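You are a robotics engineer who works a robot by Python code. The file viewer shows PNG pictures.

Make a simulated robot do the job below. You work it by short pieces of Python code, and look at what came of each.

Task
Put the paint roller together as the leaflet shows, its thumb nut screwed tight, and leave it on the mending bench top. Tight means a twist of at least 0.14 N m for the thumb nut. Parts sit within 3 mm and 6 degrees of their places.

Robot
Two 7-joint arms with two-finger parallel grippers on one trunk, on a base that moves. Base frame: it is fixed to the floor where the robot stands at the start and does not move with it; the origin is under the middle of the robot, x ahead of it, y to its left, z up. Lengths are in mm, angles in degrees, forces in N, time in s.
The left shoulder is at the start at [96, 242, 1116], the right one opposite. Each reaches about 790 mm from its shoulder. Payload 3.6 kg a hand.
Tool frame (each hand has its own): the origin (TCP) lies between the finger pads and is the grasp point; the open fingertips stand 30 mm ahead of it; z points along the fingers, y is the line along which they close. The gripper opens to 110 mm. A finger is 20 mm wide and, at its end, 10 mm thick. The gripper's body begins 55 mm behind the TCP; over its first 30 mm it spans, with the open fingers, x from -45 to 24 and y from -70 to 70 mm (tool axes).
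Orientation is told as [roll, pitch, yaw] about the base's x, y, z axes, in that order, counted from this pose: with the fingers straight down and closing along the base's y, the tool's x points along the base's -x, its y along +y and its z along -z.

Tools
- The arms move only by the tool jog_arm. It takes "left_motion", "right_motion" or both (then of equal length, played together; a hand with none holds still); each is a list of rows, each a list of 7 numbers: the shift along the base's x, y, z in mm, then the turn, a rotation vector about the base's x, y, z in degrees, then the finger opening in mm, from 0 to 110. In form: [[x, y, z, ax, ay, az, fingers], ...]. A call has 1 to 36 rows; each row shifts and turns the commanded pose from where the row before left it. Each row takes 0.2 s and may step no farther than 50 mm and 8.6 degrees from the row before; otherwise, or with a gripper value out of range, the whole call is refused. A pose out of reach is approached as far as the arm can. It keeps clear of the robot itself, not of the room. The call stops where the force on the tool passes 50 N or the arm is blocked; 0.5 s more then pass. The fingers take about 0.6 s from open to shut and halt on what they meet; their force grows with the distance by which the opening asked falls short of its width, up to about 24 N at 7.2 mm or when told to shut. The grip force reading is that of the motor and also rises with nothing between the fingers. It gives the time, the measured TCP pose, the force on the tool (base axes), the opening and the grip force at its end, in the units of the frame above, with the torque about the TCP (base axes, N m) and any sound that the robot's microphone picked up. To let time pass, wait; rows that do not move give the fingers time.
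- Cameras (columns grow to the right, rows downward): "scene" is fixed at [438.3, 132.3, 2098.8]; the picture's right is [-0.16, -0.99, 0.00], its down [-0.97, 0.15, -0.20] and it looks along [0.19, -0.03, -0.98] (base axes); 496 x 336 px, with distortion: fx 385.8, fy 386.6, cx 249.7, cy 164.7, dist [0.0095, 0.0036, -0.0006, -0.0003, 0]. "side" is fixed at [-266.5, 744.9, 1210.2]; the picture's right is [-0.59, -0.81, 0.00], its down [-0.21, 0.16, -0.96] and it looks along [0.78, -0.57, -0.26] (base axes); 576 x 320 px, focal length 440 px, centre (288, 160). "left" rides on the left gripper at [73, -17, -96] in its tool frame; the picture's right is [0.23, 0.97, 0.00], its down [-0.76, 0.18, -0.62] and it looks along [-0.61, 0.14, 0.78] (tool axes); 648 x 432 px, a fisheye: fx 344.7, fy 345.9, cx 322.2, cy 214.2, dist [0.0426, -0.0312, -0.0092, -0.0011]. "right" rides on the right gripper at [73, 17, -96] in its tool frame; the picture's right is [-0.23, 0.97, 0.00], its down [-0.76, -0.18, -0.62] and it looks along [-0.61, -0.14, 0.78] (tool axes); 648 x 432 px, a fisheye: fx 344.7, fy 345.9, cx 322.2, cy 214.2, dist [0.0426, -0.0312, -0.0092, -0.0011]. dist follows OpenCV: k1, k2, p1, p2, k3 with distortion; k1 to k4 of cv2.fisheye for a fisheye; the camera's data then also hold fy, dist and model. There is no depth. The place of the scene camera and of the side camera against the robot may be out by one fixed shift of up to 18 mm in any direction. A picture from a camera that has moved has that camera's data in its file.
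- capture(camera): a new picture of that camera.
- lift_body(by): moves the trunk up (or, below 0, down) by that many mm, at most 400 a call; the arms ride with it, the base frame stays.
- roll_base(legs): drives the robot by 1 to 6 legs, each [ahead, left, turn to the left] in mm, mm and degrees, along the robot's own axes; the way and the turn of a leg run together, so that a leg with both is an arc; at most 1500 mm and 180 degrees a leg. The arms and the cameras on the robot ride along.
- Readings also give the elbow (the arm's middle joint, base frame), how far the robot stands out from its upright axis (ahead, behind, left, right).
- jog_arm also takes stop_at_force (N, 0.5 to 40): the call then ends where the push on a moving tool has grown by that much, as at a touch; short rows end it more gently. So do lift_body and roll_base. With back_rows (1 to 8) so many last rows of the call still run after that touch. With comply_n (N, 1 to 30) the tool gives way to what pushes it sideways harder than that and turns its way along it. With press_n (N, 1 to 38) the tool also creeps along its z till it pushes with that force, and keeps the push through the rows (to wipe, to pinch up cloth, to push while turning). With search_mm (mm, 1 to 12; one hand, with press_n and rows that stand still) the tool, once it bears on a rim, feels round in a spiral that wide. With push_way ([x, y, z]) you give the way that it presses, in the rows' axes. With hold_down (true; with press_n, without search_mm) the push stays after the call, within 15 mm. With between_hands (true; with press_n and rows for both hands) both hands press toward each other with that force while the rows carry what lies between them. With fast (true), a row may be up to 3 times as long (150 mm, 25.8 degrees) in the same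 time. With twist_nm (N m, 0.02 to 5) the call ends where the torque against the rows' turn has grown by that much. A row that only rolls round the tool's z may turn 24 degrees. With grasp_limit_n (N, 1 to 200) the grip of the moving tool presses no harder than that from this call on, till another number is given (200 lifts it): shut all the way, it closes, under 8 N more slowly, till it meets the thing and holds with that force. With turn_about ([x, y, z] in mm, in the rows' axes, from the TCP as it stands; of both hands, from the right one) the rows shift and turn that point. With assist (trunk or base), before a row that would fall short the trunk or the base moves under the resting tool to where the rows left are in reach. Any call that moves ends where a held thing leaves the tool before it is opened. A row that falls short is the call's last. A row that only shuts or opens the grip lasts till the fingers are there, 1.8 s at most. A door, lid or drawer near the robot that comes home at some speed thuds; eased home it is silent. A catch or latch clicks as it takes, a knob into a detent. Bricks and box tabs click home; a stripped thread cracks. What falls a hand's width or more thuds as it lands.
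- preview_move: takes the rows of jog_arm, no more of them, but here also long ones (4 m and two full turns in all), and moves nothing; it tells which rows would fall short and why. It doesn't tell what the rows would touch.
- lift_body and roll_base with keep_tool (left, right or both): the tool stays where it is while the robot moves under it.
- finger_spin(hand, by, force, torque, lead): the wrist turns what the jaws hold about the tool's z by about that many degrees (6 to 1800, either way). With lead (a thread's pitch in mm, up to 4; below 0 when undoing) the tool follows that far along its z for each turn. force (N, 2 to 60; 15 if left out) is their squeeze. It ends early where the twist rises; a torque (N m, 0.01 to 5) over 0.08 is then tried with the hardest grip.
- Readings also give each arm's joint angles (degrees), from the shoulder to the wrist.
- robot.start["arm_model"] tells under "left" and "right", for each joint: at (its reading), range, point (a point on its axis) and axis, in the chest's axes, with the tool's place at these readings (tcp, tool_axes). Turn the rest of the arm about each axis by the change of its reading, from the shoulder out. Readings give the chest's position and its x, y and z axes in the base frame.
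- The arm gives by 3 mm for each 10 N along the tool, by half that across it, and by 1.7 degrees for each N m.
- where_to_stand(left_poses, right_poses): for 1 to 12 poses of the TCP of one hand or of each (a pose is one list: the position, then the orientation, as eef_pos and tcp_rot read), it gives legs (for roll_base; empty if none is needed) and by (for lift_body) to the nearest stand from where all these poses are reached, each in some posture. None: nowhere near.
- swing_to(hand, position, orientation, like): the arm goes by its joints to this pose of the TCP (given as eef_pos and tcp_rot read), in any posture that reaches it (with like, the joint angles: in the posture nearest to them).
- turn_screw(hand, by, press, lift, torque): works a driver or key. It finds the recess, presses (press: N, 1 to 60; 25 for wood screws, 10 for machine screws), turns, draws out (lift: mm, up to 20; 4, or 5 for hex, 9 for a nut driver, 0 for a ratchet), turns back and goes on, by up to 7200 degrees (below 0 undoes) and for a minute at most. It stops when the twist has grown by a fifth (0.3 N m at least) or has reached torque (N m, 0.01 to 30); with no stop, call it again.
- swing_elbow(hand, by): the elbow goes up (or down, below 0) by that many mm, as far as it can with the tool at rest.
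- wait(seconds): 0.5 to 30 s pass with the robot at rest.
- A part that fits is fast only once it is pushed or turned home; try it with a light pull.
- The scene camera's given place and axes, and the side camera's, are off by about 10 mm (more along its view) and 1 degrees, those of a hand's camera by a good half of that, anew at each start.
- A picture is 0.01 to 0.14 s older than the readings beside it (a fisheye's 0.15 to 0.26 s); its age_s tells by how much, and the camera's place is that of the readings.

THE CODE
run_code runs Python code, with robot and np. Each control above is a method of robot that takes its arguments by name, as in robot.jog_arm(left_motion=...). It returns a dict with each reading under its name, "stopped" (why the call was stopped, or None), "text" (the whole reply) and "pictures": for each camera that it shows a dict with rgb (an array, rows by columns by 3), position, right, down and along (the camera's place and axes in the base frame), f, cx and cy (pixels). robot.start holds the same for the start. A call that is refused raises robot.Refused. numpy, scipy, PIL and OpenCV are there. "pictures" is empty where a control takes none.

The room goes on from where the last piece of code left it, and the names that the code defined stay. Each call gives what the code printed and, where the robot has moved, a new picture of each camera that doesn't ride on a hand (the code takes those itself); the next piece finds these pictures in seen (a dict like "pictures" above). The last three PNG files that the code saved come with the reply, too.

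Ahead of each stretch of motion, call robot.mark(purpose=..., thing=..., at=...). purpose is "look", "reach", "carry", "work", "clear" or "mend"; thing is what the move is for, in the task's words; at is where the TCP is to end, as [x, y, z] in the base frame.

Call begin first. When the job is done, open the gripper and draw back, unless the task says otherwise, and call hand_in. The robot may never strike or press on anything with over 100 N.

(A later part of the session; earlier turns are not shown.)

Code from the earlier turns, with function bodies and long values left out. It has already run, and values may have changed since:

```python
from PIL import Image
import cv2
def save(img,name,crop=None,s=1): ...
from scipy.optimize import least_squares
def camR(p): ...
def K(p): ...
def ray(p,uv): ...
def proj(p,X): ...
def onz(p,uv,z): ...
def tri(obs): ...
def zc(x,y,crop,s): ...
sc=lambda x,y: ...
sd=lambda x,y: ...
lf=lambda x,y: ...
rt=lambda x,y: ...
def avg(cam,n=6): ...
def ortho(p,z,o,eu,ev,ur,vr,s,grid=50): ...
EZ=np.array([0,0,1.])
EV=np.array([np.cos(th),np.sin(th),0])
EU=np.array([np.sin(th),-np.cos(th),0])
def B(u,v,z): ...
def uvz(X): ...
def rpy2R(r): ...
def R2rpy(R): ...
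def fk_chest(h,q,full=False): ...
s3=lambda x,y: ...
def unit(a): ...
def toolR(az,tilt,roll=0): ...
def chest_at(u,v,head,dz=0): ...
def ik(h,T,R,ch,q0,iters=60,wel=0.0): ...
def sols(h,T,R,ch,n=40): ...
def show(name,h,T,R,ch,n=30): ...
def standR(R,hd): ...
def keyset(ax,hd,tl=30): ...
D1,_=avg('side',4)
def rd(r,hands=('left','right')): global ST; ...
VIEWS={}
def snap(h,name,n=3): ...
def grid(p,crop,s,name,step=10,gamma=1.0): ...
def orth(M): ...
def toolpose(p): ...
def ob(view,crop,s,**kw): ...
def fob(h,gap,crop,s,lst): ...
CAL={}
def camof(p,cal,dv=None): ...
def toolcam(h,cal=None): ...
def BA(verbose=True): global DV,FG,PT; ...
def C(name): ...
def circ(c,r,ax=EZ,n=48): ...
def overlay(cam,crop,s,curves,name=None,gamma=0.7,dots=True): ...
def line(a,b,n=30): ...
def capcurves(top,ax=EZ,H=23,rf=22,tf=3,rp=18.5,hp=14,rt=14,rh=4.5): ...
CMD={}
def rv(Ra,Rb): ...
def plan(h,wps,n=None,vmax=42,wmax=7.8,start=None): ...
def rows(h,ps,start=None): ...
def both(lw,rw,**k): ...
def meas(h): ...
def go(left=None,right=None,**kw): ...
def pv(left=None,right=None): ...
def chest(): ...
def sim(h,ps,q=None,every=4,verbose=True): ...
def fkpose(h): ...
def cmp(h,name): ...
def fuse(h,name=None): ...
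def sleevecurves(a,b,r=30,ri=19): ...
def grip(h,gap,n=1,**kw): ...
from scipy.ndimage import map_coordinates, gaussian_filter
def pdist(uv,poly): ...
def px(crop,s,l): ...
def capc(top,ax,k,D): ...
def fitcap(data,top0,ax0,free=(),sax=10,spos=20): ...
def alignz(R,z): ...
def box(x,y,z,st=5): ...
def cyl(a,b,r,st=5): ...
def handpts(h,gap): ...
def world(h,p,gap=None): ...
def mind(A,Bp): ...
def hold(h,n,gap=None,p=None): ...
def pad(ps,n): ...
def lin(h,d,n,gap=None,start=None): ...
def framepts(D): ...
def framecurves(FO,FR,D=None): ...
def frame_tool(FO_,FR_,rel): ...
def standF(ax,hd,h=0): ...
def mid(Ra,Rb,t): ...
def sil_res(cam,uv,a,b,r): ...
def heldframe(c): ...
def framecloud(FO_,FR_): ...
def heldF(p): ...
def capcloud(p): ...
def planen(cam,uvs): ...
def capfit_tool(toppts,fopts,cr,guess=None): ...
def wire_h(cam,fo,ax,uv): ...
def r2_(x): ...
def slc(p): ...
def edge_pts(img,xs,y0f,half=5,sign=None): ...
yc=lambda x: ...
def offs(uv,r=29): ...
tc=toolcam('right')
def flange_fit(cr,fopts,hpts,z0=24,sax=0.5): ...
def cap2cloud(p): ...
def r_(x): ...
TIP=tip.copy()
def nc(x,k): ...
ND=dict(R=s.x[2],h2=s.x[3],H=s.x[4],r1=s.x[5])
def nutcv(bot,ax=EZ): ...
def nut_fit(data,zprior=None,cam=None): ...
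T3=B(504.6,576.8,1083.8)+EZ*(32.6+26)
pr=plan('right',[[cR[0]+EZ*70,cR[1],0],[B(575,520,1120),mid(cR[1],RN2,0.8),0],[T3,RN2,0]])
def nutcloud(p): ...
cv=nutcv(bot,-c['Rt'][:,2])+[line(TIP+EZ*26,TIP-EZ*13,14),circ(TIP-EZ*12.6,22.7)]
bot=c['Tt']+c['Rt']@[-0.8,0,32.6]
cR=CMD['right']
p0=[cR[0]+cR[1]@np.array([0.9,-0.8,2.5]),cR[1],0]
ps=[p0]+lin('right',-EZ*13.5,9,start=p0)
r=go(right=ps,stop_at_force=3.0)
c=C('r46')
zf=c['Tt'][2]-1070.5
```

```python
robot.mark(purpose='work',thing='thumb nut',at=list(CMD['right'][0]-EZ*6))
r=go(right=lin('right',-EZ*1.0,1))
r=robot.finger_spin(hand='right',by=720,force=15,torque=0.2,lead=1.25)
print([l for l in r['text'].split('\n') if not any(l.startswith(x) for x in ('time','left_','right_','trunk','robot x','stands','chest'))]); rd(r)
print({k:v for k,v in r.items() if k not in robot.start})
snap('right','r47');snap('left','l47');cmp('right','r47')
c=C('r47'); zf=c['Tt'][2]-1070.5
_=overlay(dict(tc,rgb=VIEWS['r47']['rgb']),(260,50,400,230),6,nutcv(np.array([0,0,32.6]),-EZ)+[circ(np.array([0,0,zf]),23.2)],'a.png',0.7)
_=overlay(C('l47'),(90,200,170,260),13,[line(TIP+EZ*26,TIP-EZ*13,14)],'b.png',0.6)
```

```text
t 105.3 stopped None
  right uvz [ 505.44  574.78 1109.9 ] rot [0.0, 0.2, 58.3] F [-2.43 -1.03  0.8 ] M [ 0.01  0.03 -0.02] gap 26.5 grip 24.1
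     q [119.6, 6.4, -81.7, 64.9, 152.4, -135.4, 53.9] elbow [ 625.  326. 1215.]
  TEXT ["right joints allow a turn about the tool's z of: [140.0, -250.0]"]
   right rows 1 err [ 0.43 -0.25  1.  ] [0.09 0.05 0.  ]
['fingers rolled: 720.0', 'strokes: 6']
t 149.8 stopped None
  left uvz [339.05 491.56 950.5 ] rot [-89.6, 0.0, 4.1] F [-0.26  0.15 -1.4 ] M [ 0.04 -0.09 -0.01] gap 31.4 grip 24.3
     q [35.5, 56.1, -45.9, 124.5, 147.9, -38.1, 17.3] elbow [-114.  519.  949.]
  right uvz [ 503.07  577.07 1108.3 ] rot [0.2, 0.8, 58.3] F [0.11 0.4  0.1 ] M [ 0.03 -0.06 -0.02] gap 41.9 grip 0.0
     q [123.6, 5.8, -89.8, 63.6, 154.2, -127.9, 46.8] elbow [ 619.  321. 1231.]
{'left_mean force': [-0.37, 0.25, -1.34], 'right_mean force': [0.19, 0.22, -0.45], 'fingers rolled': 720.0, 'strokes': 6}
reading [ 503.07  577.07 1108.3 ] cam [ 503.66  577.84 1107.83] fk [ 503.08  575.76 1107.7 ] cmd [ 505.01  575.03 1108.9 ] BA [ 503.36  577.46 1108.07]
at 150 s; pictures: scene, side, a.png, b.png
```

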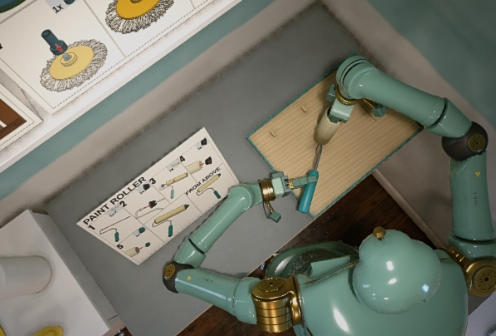

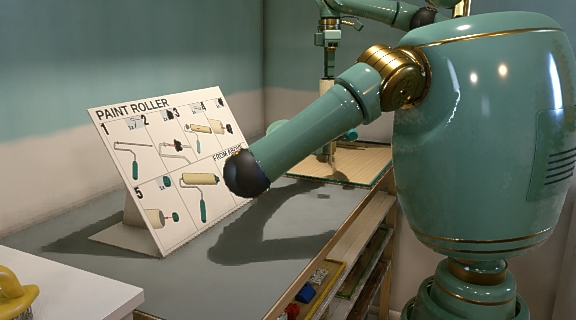

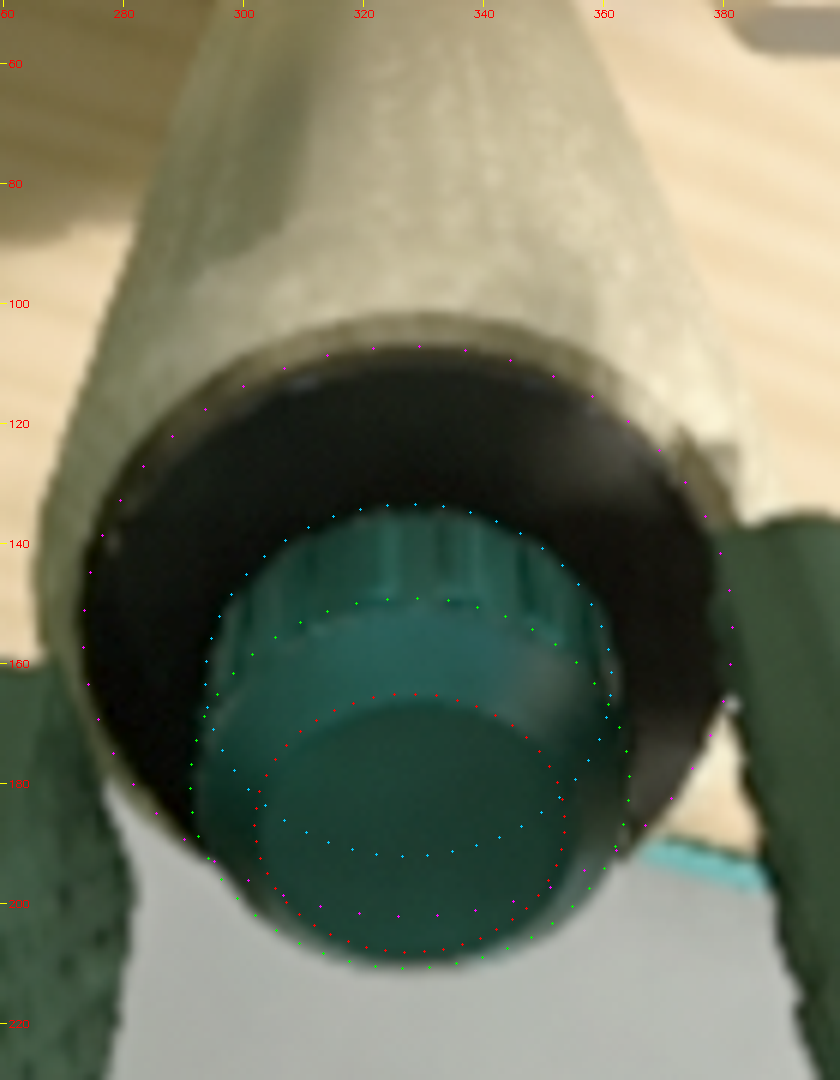

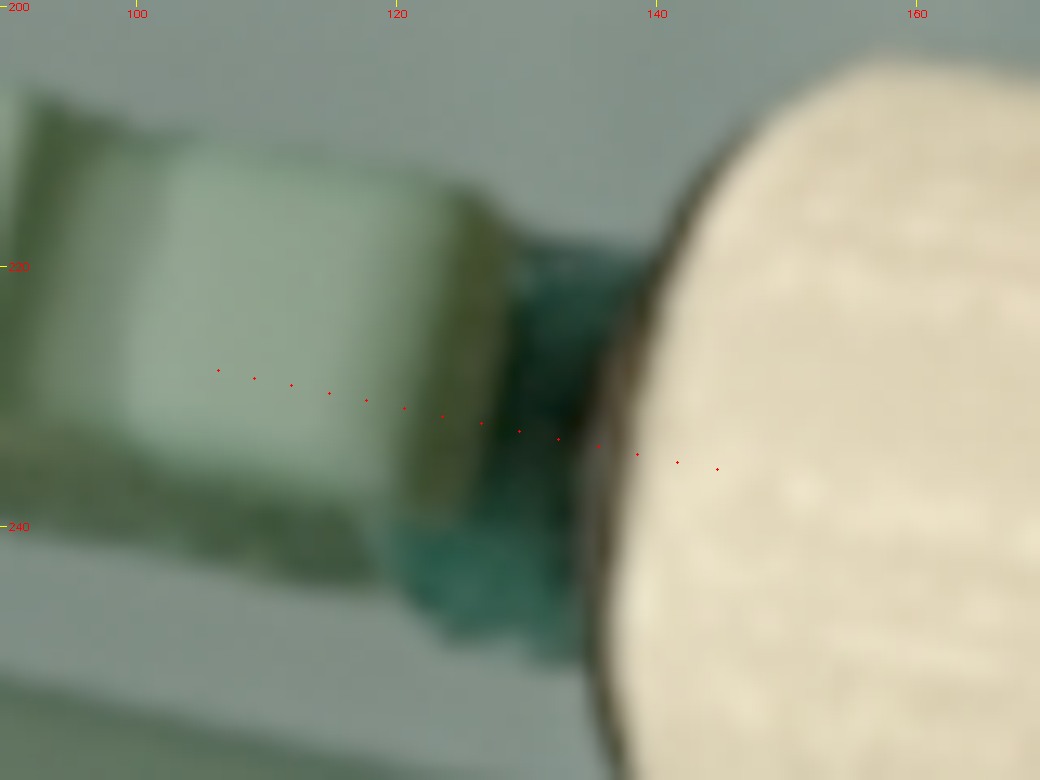

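```python
def nutgap(name):
    img=VIEWS[name]['rgb']; xs=[322,325,328,331,334]
    g=gaussian_filter(img.astype(float),(0.5,1.5,0))
    ys=np.arange(95,160); prof=g[95:160,324:333].mean(1)
    return ys,prof
import matplotlib; matplotlib.use('Agg')
def spin(**k):
    r=robot.finger_spin(hand='right',**k)
    print([l for l in r['text'].split('\n') if not any(l.startswith(x) for x in ('time','left_','right_','trunk','robot x','stands','chest'))]); rd(r)
    print({k:v for k,v in r.items() if k not in robot.start}); return r
r=spin(by=1800,force=15,torque=0.2,lead=1.0)
snap('right','r48');snap('left','l48');cmp('right','r48')
c=C('r48'); zf=c['Tt'][2]-1070.5
_=overlay(dict(tc,rgb=VIEWS['r48']['rgb']),(260,50,400,230),6,nutcv(np.array([0,0,32.6]),-EZ)+[circ(np.array([0,0,zf]),23.2)],'a.png',0.7)
_=overlay(C('l48'),(90,200,170,260),13,[line(TIP+EZ*26,TIP-EZ*13,14)],'b.png',0.6)
```

```text
Traceback (most recent call last):
  File "code73", line 7, in <module>
    import matplotlib; matplotlib.use('Agg')
    ^^^^^^^^^^^^^^^^^
ModuleNotFoundError: No module named 'matplotlib'
at 150 s; pictures: none, as the robot has not moved
```

```python
def spin(**k):
    r=robot.finger_spin(hand='right',**k)
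    print([l for l in r['text'].split('\n') if not any(l.startswith(x) for x in ('time','left_','right_','trunk','robot x','stands','chest'))]); rd(r)
    print({k:v for k,v in r.items() if k not in robot.start}); return r
r=spin(by=1800,force=15,torque=0.2,lead=1.0)
snap('right','r48');snap('left','l48');cmp('right','r48')
c=C('r48'); zf=c['Tt'][2]-1070.5
_=overlay(dict(tc,rgb=VIEWS['r48']['rgb']),(260,50,400,230),6,nutcv(np.array([0,0,32.6]),-EZ)+[circ(np.array([0,0,zf]),23.2)],'a.png',0.7)
_=overlay(C('l48'),(90,200,170,260),13,[line(TIP+EZ*26,TIP-EZ*13,14)],'b.png',0.6)
```

```text
['fingers rolled: 713.0', 'strokes: 8', 'stopped: the twist at the wrist rose to the torque asked for']
t 209.0 stopped the twist at the wrist rose to the torque asked for
  left uvz [339.28 491.77 950.4 ] rot [-89.6, -0.1, 4.2] F [ 0.61 -0.35 -1.7 ] M [ 0.13 -0.14  0.03] gap 31.4 grip 23.5
     q [35.4, 56.1, -45.9, 124.5, 147.8, -37.9, 17.2] elbow [-114.  519.  949.]
  right uvz [ 502.79  576.19 1106.2 ] rot [0.7, 1.1, 82.2] F [-0.39 -0.47 -0.1 ] M [0.01 0.03 0.  ] gap 41.8 grip 0.0
     q [119.5, 5.5, -82.7, 63.7, 152.9, -135.4, 29.5] elbow [ 621.  328. 1216.]
{'left_mean force': [0.29, 0.06, -1.47], 'right_mean force': [-0.12, 0.23, -0.29], 'fingers rolled': 713.0, 'strokes': 8}
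reading [ 502.79  576.19 1106.2 ] cam [ 503.09  576.41 1106.06] fk [ 503.07  575.01 1106.35] cmd [ 505.01  575.03 1108.9 ] BA [ 502.94  576.3  1106.13]
at 209 s; pictures: scene, side, a.png, b.png
```

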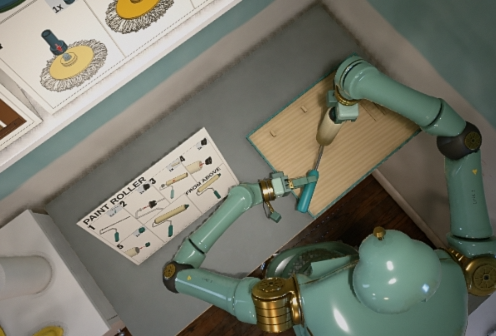

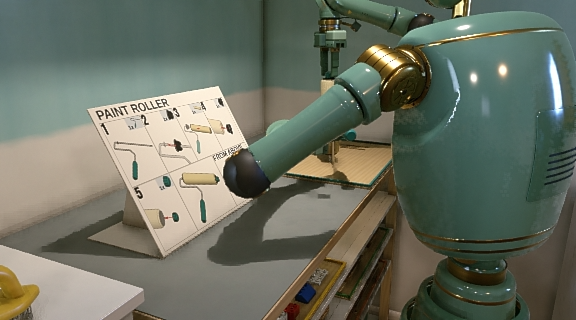

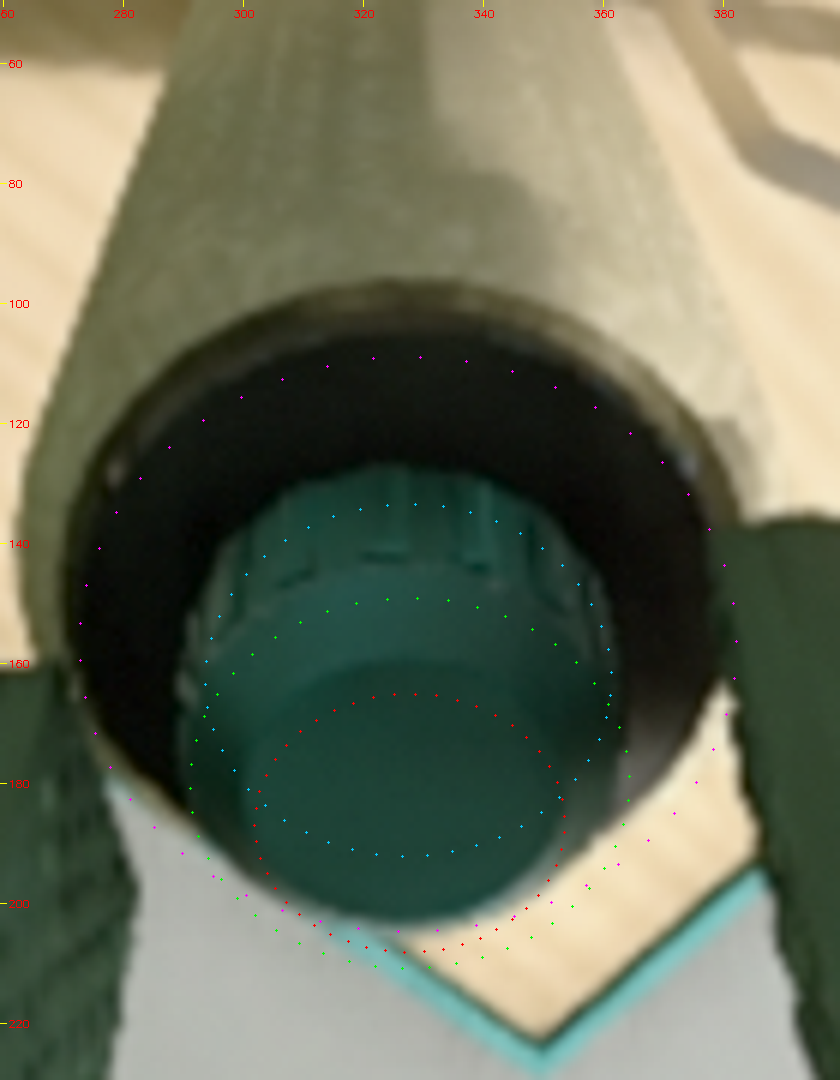

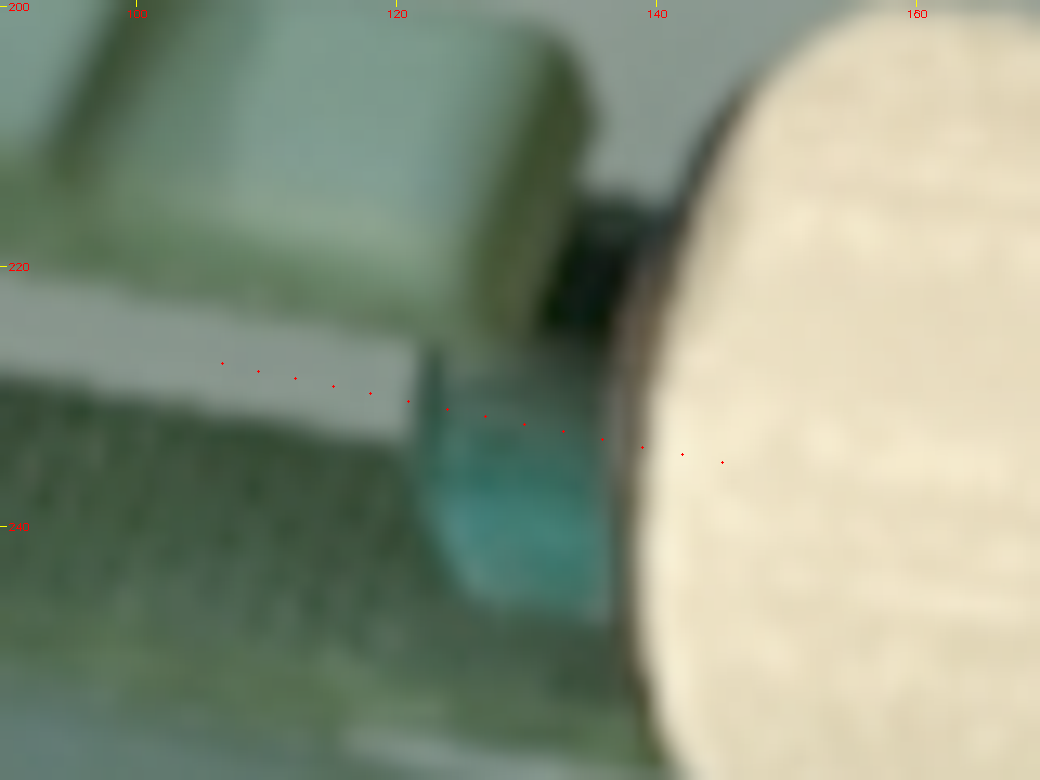

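```python
def radial_edges(name,cen3,r,ax,angs,half=3.0,gam=0.5):
    img=255*(VIEWS[name]['rgb']/255.)**gam; g=gaussian_filter(img,(0.7,0.7,0)); out=[]
    for a in angs:
        e=np.array([np.cos(np.radians(a)),np.sin(np.radians(a)),0]); 
        p=proj(tc,cen3+r*e); t=proj(tc,cen3+r*np.array([np.cos(np.radians(a+1)),np.sin(np.radians(a+1)),0]))-p; n=unit([t[1],-t[0]])
        s_=np.arange(-half,half,0.1); q=p+s_[:,None]*n
        v=np.array([map_coordinates(g[...,k],[q[:,1],q[:,0]],order=3) for k in range(3)]).T
        d=np.linalg.norm(np.gradient(v,axis=0),axis=1); out.append(q[np.argmax(d)])
    return np.array(out)
ims=[]
for nm in ('r46','r47','r48'):
    ims.append(grid(VIEWS[nm],(265,85,390,220),4,'a.png',20,0.45))
Image.fromarray(np.hstack(ims)).save('a.png')
for nm in ('r40','r45','r46','r47','r48'):
    g=VIEWS[nm]['rgb'].astype(float)[:,323:331].mean(1)
    print(nm); print(' '.join(f"{y}:{int(g[y,0])}/{int(g[y,1])}" for y in range(88,140)))
_=grid(VIEWS['r48'],(255,85,395,220),9,'b.png',20,0.4)
sdp,_=avg('side',6); _=grid(sdp,(310,60,350,100),22,'c.png',10,0.7)
```

```text
r40
88:163/151 89:159/147 90:156/144 91:155/143 92:155/143 93:155/143 94:156/143 95:158/146 96:161/148 97:164/152 98:167/155 99:170/158 100:170/159 101:169/157 102:166/155 103:163/152 104:160/149 105:157/147 106:153/144 107:143/134 108:119/111 109:89/82 110:83/77 111:86/80 112:80/75 113:58/54 114:36/34 115:24/24 116:24/25 117:23/25 118:20/21 119:16/18 120:15/17 121:15/17 122:15/17 123:15/17 124:15/17 125:15/17 126:15/16 127:14/16 128:14/16 129:13/16 130:13/15 131:13/15 132:13/15 133:13/14 134:13/14 135:12/14 136:12/14 137:12/14 138:11/13 139:11/13
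r45
88:123/113 89:115/105 90:117/108 91:105/97 92:67/62 93:40/38 94:30/30 95:23/24 96:19/20 97:17/19 98:17/18 99:17/18 100:16/18 101:16/17 102:14/16 103:14/16 104:14/16 105:14/15 106:14/15 107:14/15 108:14/15 109:13/15 110:13/15 111:13/15 112:14/15 113:14/15 114:13/15 115:13/15 116:14/15 117:13/15 118:13/14 119:13/14 120:12/13 121:12/13 122:11/12 123:10/11 124:10/11 125:10/11 126:9/10 127:8/9 128:8/9 129:10/10 130:13/14 131:14/14 132:7/7 133:4/5 134:8/12 135:20/30 136:33/52 137:37/63 138:33/62 139:30/62
r46
88:159/147 89:162/150 90:164/152 91:166/154 92:166/155 93:165/154 94:165/153 95:165/153 96:166/155 97:165/154 98:164/154 99:157/147 100:121/112 101:83/76 102:66/60 103:65/60 104:63/59 105:53/49 106:35/33 107:27/26 108:25/25 109:22/22 110:15/17 111:11/14 112:11/13 113:11/13 114:12/14 115:12/14 116:12/14 117:12/13 118:11/13 119:11/12 120:10/12 121:10/12 122:10/11 123:9/10 124:9/10 125:8/9 126:8/8 127:7/8 128:7/7 129:6/7 130:7/7 131:7/7 132:6/7 133:5/6 134:6/10 135:10/20 136:17/35 137:19/45 138:18/47 139:17/48
r47
88:165/153 89:166/153 90:169/156 91:172/159 92:175/162 93:177/165 94:179/167 95:181/169 96:182/170 97:183/171 98:184/171 99:183/170 100:178/166 101:156/145 102:120/111 103:103/94 104:101/93 105:103/96 106:97/90 107:66/61 108:37/34 109:28/27 110:23/23 111:16/18 112:11/13 113:10/12 114:10/12 115:9/12 116:10/12 117:9/12 118:9/11 119:9/11 120:8/10 121:8/10 122:7/9 123:6/8 124:6/8 125:6/8 126:5/7 127:5/6 128:5/6 129:5/5 130:4/5 131:4/5 132:4/5 133:3/5 134:4/10 135:10/21 136:15/34 137:17/43 138:17/46 139:17/47
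r48
88:82/82 89:82/82 90:83/84 91:84/84 92:83/84 93:85/85 94:86/87 95:81/82 96:59/58 97:41/40 98:35/33 99:33/32 100:31/30 101:28/26 102:24/23 103:24/22 104:20/20 105:14/15 106:9/11 107:7/10 108:7/10 109:7/9 110:7/9 111:7/9 112:7/9 113:7/9 114:6/8 115:6/8 116:6/8 117:5/7 118:5/7 119:5/6 120:4/6 121:4/5 122:4/5 123:3/4 124:2/4 125:2/3 126:2/4 127:4/10 128:6/17 129:7/22 130:6/25 131:6/26 132:6/27 133:7/28 134:8/30 135:9/31 136:9/32 137:10/33 138:11/35 139:11/37
at 209 s; pictures: a.png, b.png, c.png
```

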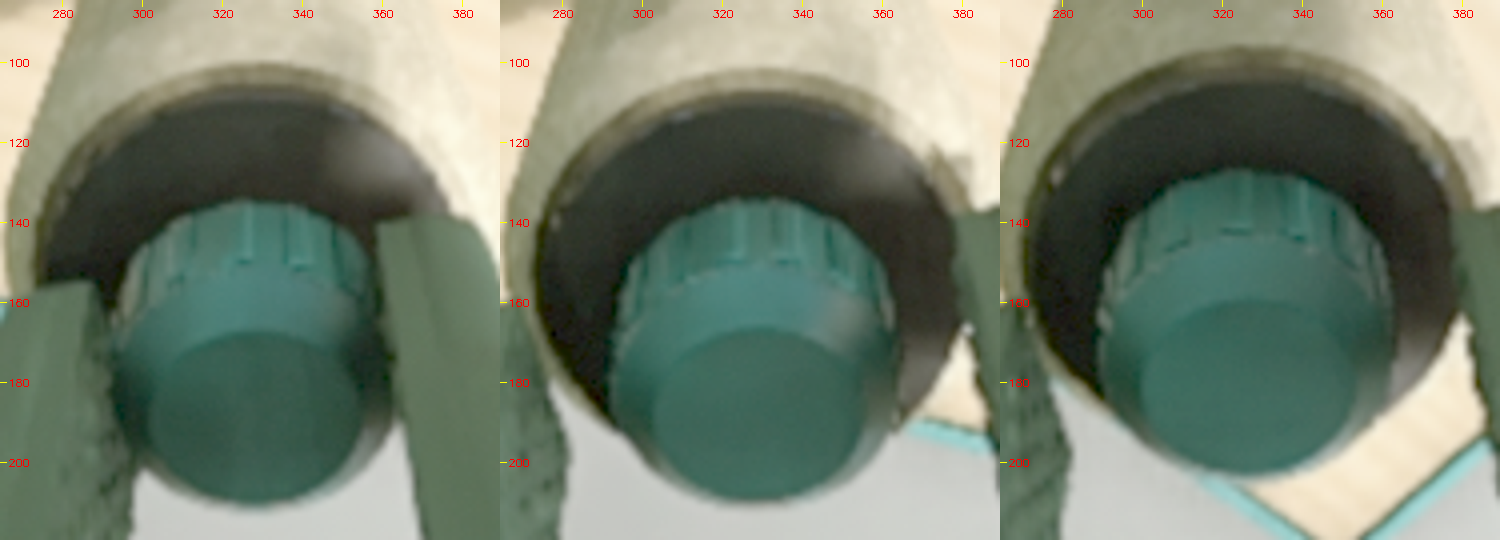

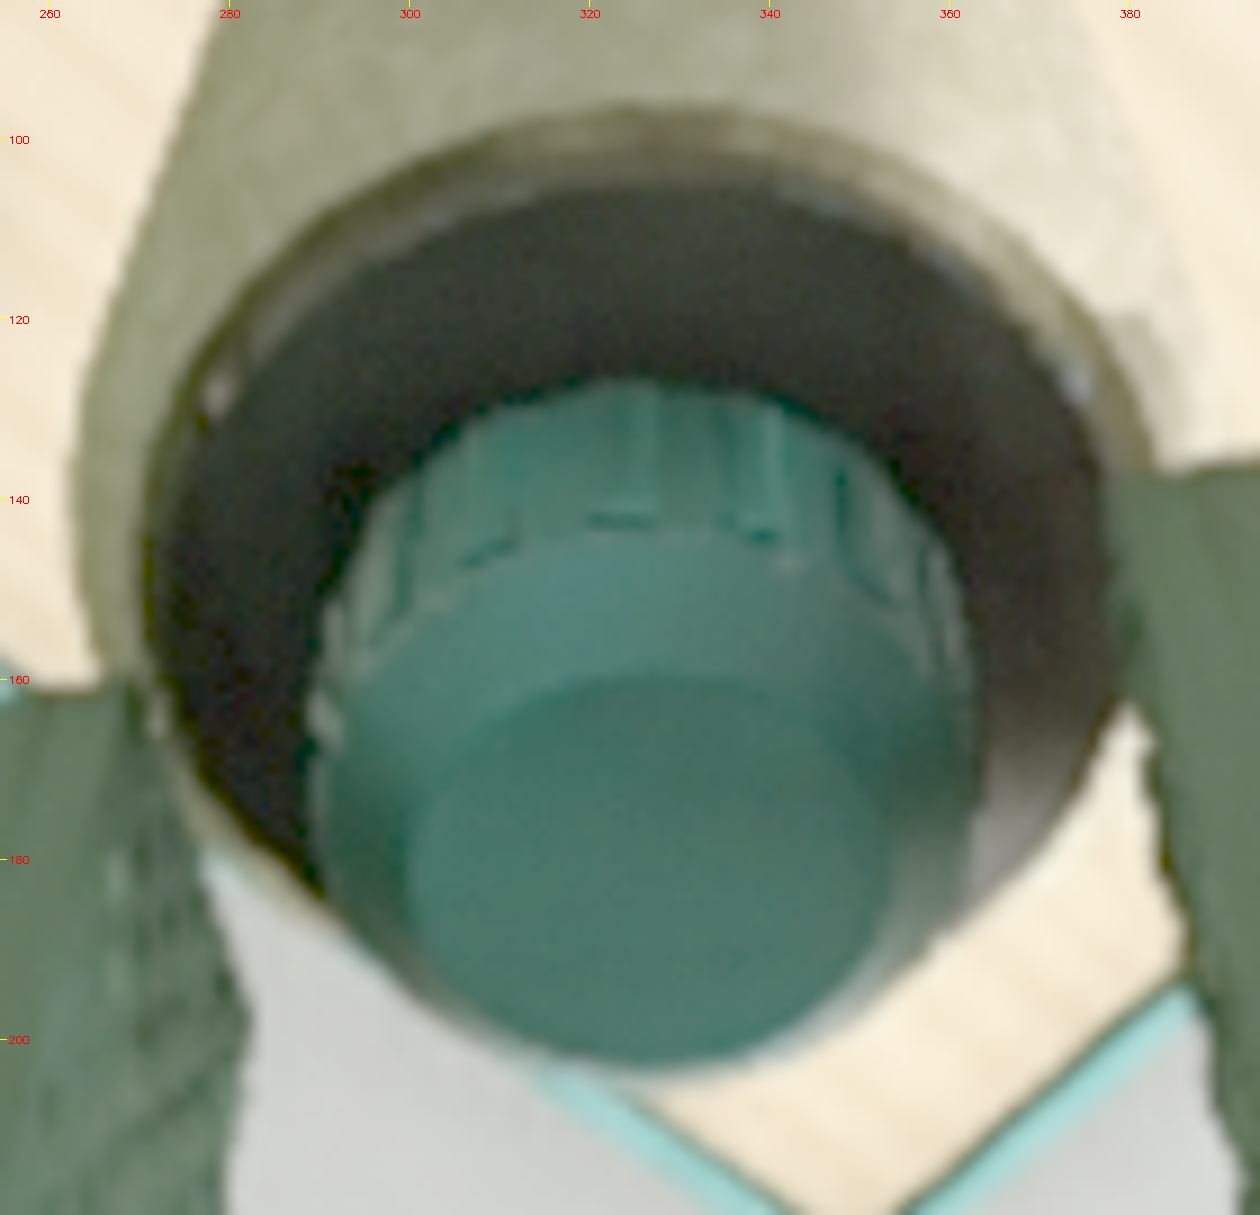

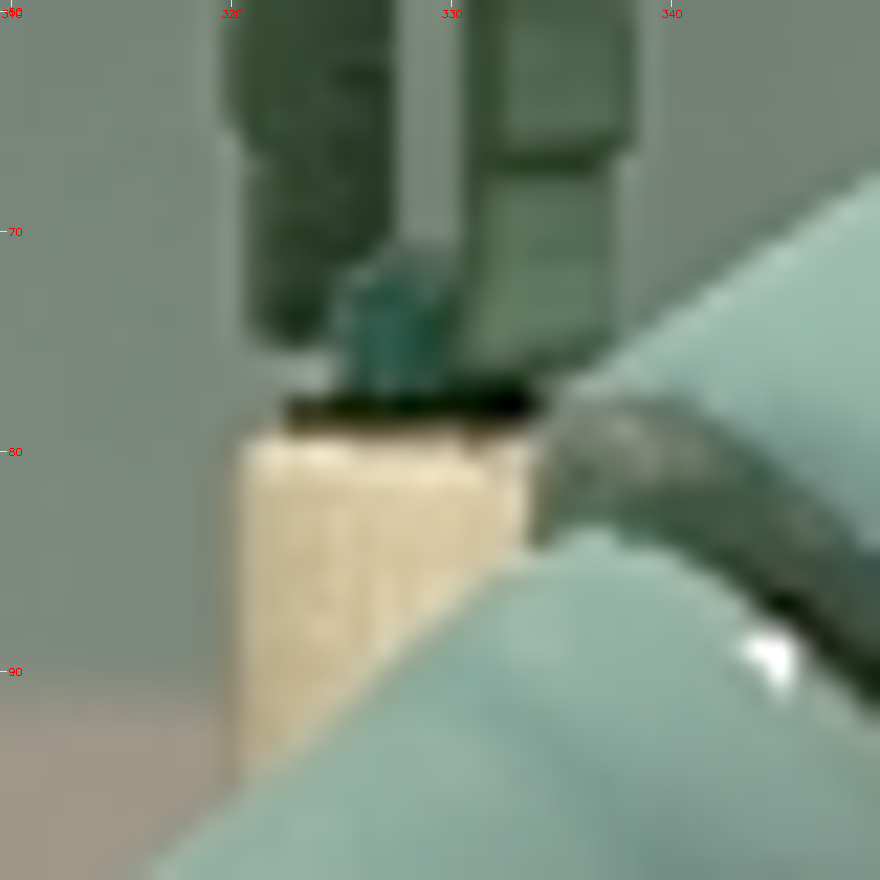

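```python
cr=((255,85),9)
E=dict(to=px(*cr,[(650,675),(540,700),(450,770),(408,870),(430,970),(530,1050),(650,1075),(770,1045),(865,965),(893,870),(855,765),(760,695)]),
 sh=px(*cr,[(650,532),(520,548),(420,610),(350,690),(790,560),(900,630)]),
 bo=px(*cr,[(640,377),(500,410),(400,485),(790,400),(880,460)]),
 fl=px(*cr,[(650,183),(520,200),(400,250),(290,340),(200,460),(800,197),(920,255),(1020,350),(1085,450),(1115,730),(1060,820),(990,885),(215,790),(280,870)]))
c=C('r48'); up=c['Rt'].T@unit(EZ)
def mk(x):
    f=np.array(x[:3]); n=f+up*x[3]+np.array([x[4],x[5],0])
    return dict(fl=circ(f,x[6],up,72),bo=circ(n,ND['R'],up,72),sh=circ(n+up*ND['h2'],ND['R'],up,72),to=circ(n+up*ND['H'],ND['r1'],up,72))
def r_(x):
    m=mk(x); return np.concatenate([pdist(E[k],proj(tc,m[k]))/0.5 for k in E]+[[x[4]/0.25,x[5]/0.25,(x[6]-22.7)/0.3]])
s=least_squares(r_,[2,0,35,1,0,0,22.7]); print(s.x,np.sqrt(np.diag(np.linalg.inv(s.jac.T@s.jac))),np.abs(s.fun).mean())
m=mk(s.x); _=overlay(dict(tc,rgb=VIEWS['r48']['rgb']),(255,85,395,220),7,list(m.values()),'a.png',0.4)
W={k:v@c['Rt'].T+c['Tt'] for k,v in m.items()}; print('flange',uvz(W['fl'][:-1].mean(0)))
_=overlay(C('l48'),(105,200,165,260),15,list(W.values()),'b.png',0.6)
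_=overlay(camof(dict(D1,rgb=sdp['rgb']),CAL),(315,65,345,85),30,list(W.values()),'c.png')
```

```text
[ 3.34  0.34 34.27  4.37  0.2  -0.12 21.95] [0.32 0.1  0.63 0.51 0.24 0.1  0.12] 1.3096614987517003
flange [ 505.62  573.26 1071.93]
at 209 s; pictures: a.png, b.png, c.png
```

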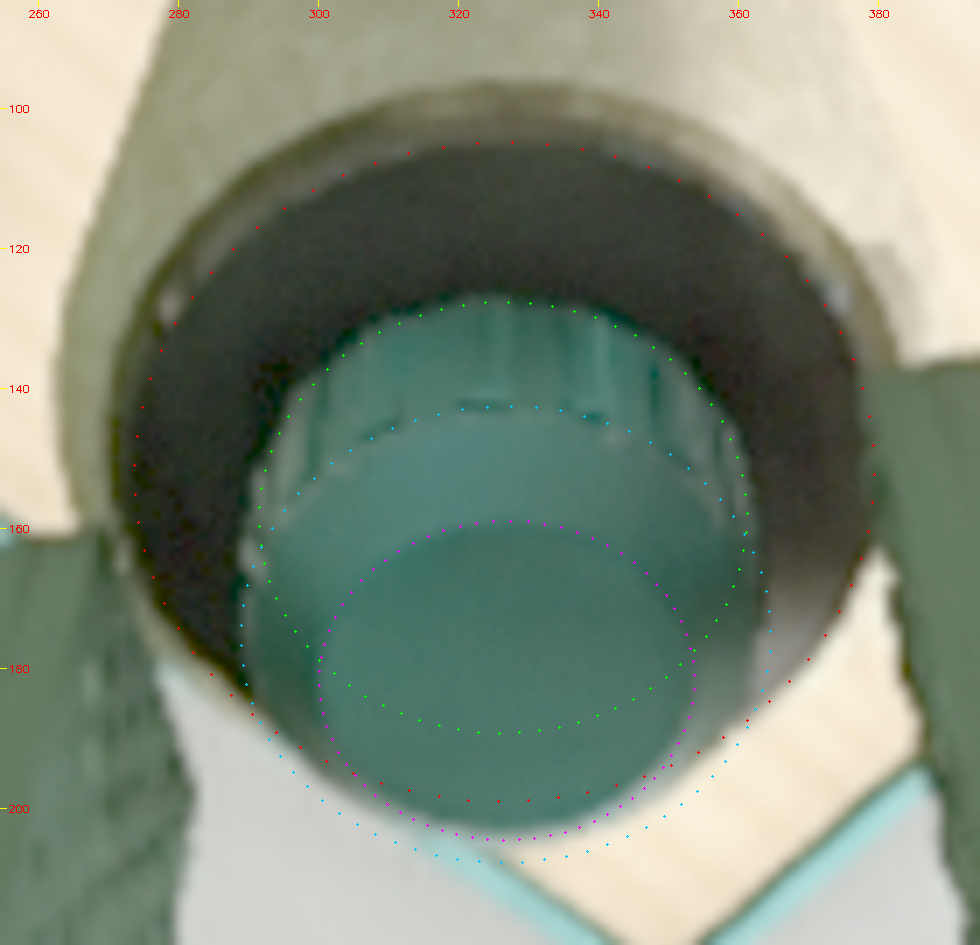

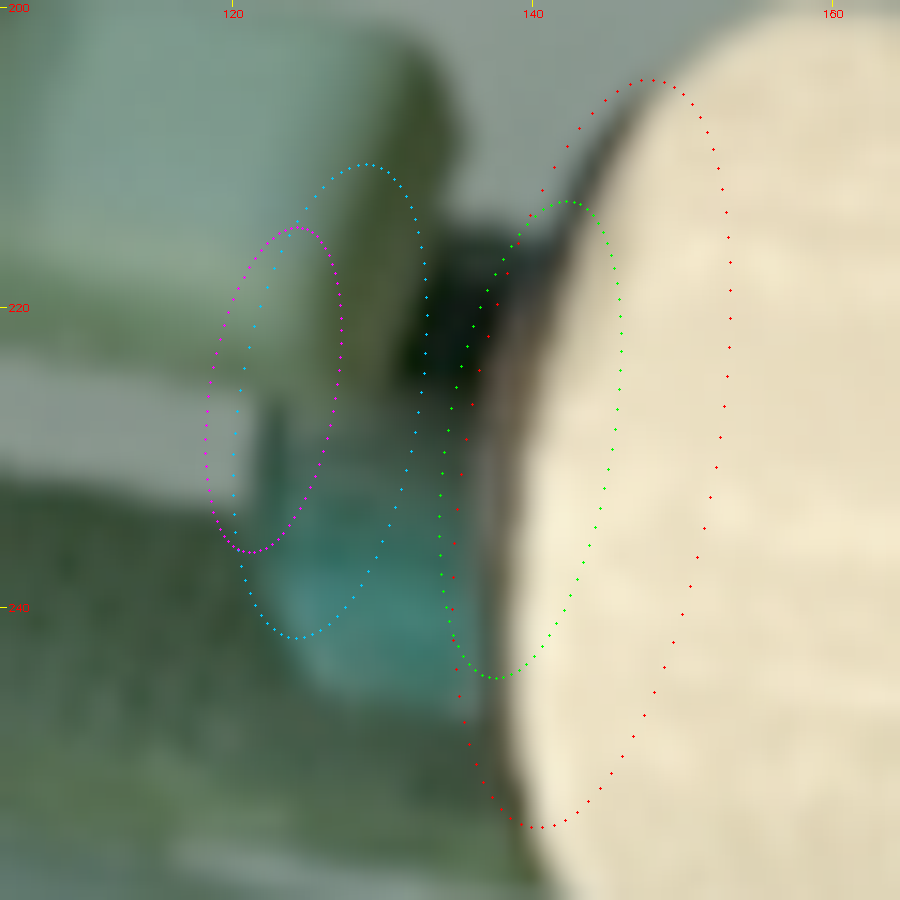

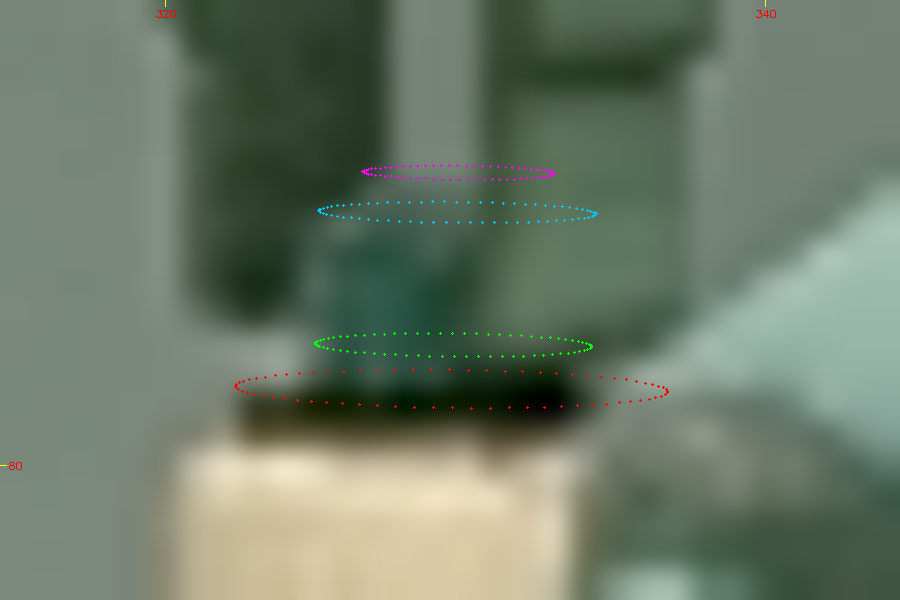

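```python
fuse('right','r48'); cR=CMD['right']; CMD['right'][2]=42
AX2=B(505.3,574,0); azp=45; Rp=toolR(azp,48); bk=np.sin(np.radians(azp))*EU-np.cos(np.radians(azp))*EV
tcp_=toolcam('right')['position']
Tp=AX2+bk*82+Rp[:,1]*10; Tp[2]=1073-(Rp@tcp_)[2]
b0=cR[1][:,0]
pr=plan('right',[[cR[0]+b0*35+EZ*10,mid(cR[1],Rp,0.12),46],[Tp,Rp,60]],vmax=30)
ASM3=np.r_[cyl(AX2+EZ*836,AX2+EZ*1068,29,4),cyl(AX2+EZ*1068,AX2+EZ*1072,23,3),cyl(AX2+EZ*1072,AX2+EZ*1092,14,3)]
print([round(mind(world('right',b),ASM3)) for b in pr],mind(world('right',pr[-1]),world('left',CMD['left'],31))); pv(right=pr)
robot.mark(purpose='clear',thing='thumb nut',at=list(Tp))
r=go(right=pr); rd(r,['left'])
snap('right','r49',5);snap('left','l49');cmp('right','r49'); print('camera',uvz(C('r49')['position']))
_=grid(VIEWS['r49'],(265,150,405,260),9,'a.png',10,0.6)
_=grid(VIEWS['l49'],(105,195,175,270),12,'b.png',10,0.6)
```

```text
[6, 11, 20, 24, 26, 26, 27, 28, 28] 158.42078970661197
every row is in reach
t 211.3 stopped None
  right uvz [ 555.28  509.74 1063.8 ] rot [-0.1, -48.3, 74.9] F [-0.09  0.05 -0.7 ] M [-0.   -0.02 -0.01] gap 59.9 grip 0.0
     q [79.8, 41.5, -46.4, 109.9, 120.1, -89.1, 12.9] elbow [ 755.  178. 1043.]
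  TEXT ["right joints allow a turn about the tool's z of: [210.0, -220.0]"]
   right rows 9 err [-0.93  0.8  -0.5 ] [ 0.26  0.17 -0.02]
t 211.3 stopped None
  left uvz [339.83 491.11 950.5 ] rot [-89.6, -0.1, 4.2] F [-0.73  0.53 -0.7 ] M [ 0.11 -0.04  0.07] gap 31.4 grip 24.3
     q [35.3, 56.0, -45.9, 124.3, 147.9, -38.1, 17.1] elbow [-117.  516.  952.]
reading [ 555.28  509.74 1063.8 ] cam [ 556.02  509.37 1065.62] fk [ 555.81  508.46 1065.15] cmd [ 556.21  508.95 1064.3 ] BA [ 555.65  509.56 1064.71]
camera [ 626.93  417.63 1072.93]
at 211 s; pictures: scene, side, a.png, b.png
```

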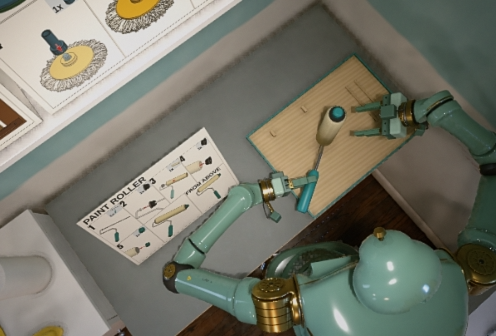

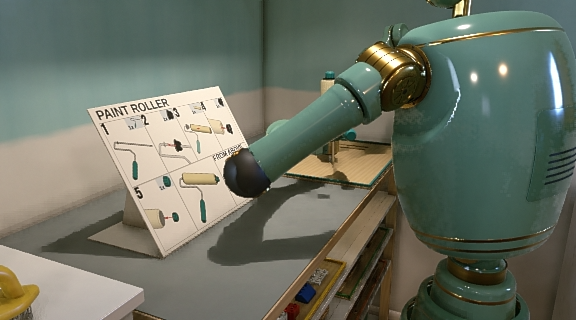

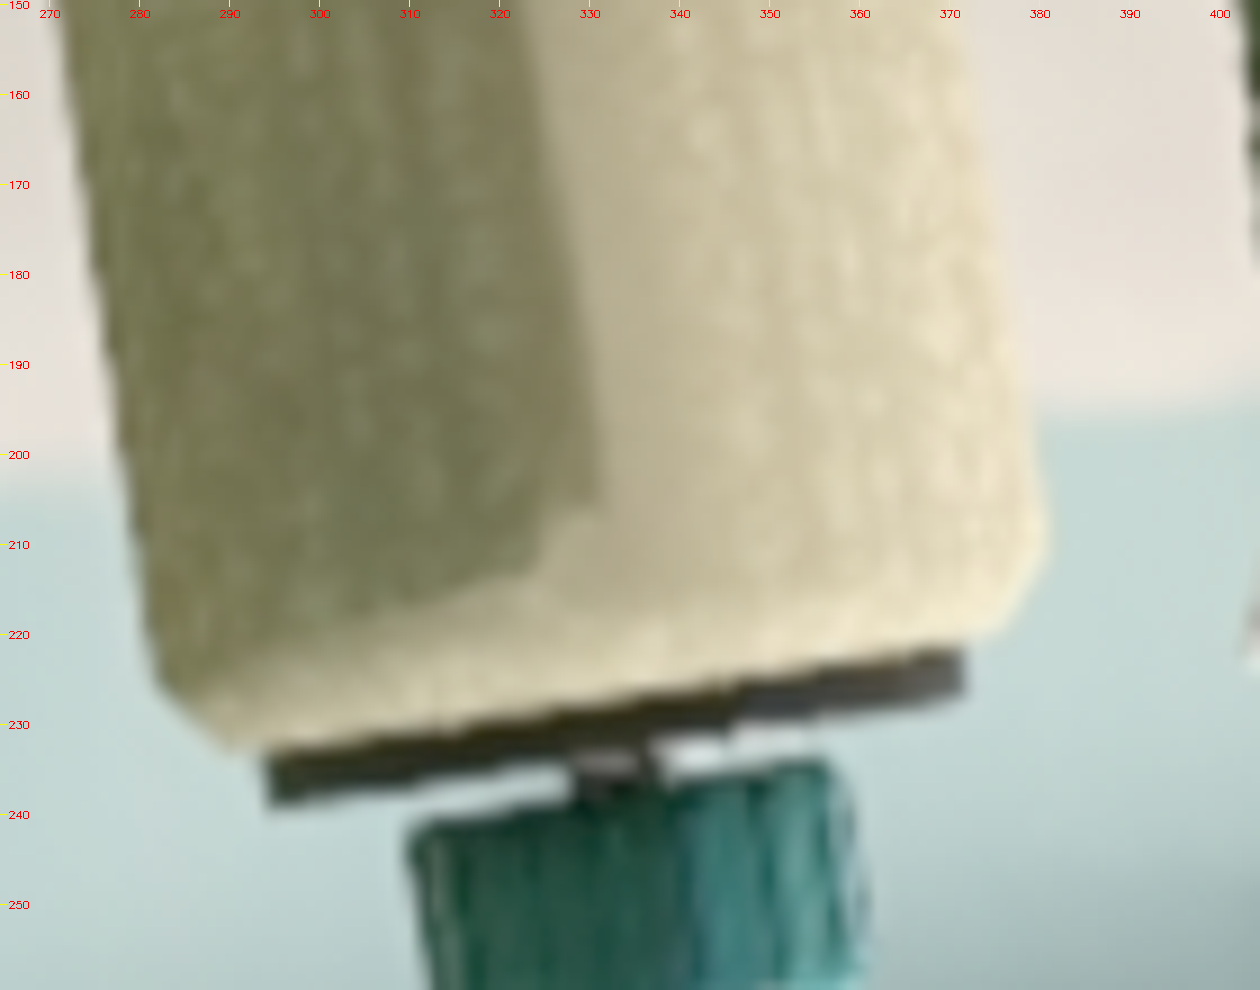

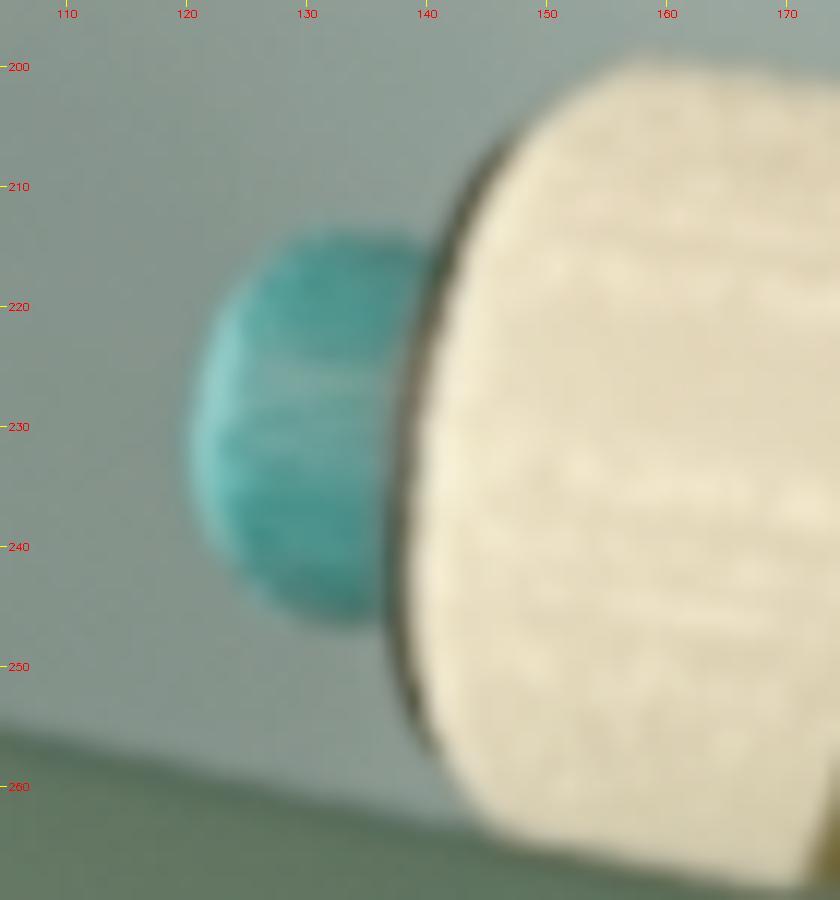

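```python
c=C('r49'); cr=((265,150),9)
def hz(uv):
    o,d=ray(c,zc(*uv,*cr)); n=unit((AX2-o)*[1,1,0]); t=((AX2-o)@n)/(d@n); X=o+t*d; return round(X[2],2),round((X-AX2)@np.cross(EZ,n),2)
for k,uv in dict(flL=(268,810),flR=(966,696),flL0=(262,755),flR0=(960,645),nutL=(408,828),nutR=(832,757),flatL=(408,790),flatR=(826,721),stL=(568,780),stR=(662,765)).items(): print(k,hz(uv))
from scipy.optimize import fsolve
rowsd={'r46':(109.7,135.4),'r47':(110.8,134.9),'r48':(104.8,127.5)}
for Rf in (22.0,22.7):
  for nm,(yf,yn) in rowsd.items():
    cc=C(nm); zf=cc['Tt'][2]-1071.2; up=cc['Rt'].T@EZ
    def top_row(cen,r): return proj(tc,circ(cen,r,up,180))[:,1].min()
    f=lambda x:[top_row(np.array([x[0],0,zf]),Rf)-yf,top_row(np.array([x[0],0,zf])+up*x[1],14.05)-yn]
    print(Rf,nm,fsolve(f,[0,3]))
# the finished roller on the leaflet, straightened
lBL,lBR,lTL=PT['lBL'],PT['lBR'],PT['lTL']; e1=unit(lBR-lBL); e2=unit((lTL-lBL)-((lTL-lBL)@e1)*e1)
def rect(cam,ar,br,s):
    A,Bq=np.meshgrid(np.arange(*ar,1/s),np.arange(br[1],br[0],-1/s)); X=lBL+A[...,None]*e1+Bq[...,None]*e2
    uv=proj(cam,X.reshape(-1,3)).reshape(*A.shape,2).astype(np.float32); return cv2.remap(cam['rgb'],uv[...,0],uv[...,1],cv2.INTER_CUBIC)
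save(np.vstack([rect(C(n),(280,415),(70,125),9) for n in ('l0','l1')]),'a.png')
save(VIEWS['r49']['rgb'],'b.png',None,2)
```

```text
flL (np.float64(1070.86), np.float64(-21.92))
flR (np.float64(1070.74), np.float64(23.38))
flL0 (np.float64(1067.32), np.float64(-21.76))
flR0 (np.float64(1067.47), np.float64(23.53))
nutL (np.float64(1073.38), np.float64(-13.21))
nutR (np.float64(1073.2), np.float64(14.25))
flatL (np.float64(1070.99), np.float64(-12.83))
flatR (np.float64(1070.87), np.float64(14.24))
stL (np.float64(1071.96), np.float64(-2.63))
stR (np.float64(1071.96), np.float64(3.44))
22.0 r46 [-0.41  7.34]
22.0 r47 [-0.16  5.58]
22.0 r48 [3.12 3.8 ]
22.7 r46 [-1.13  5.84]
22.7 r47 [-0.88  4.04]
22.7 r48 [2.4  2.14]
at 211 s; pictures: a.png, b.png
```

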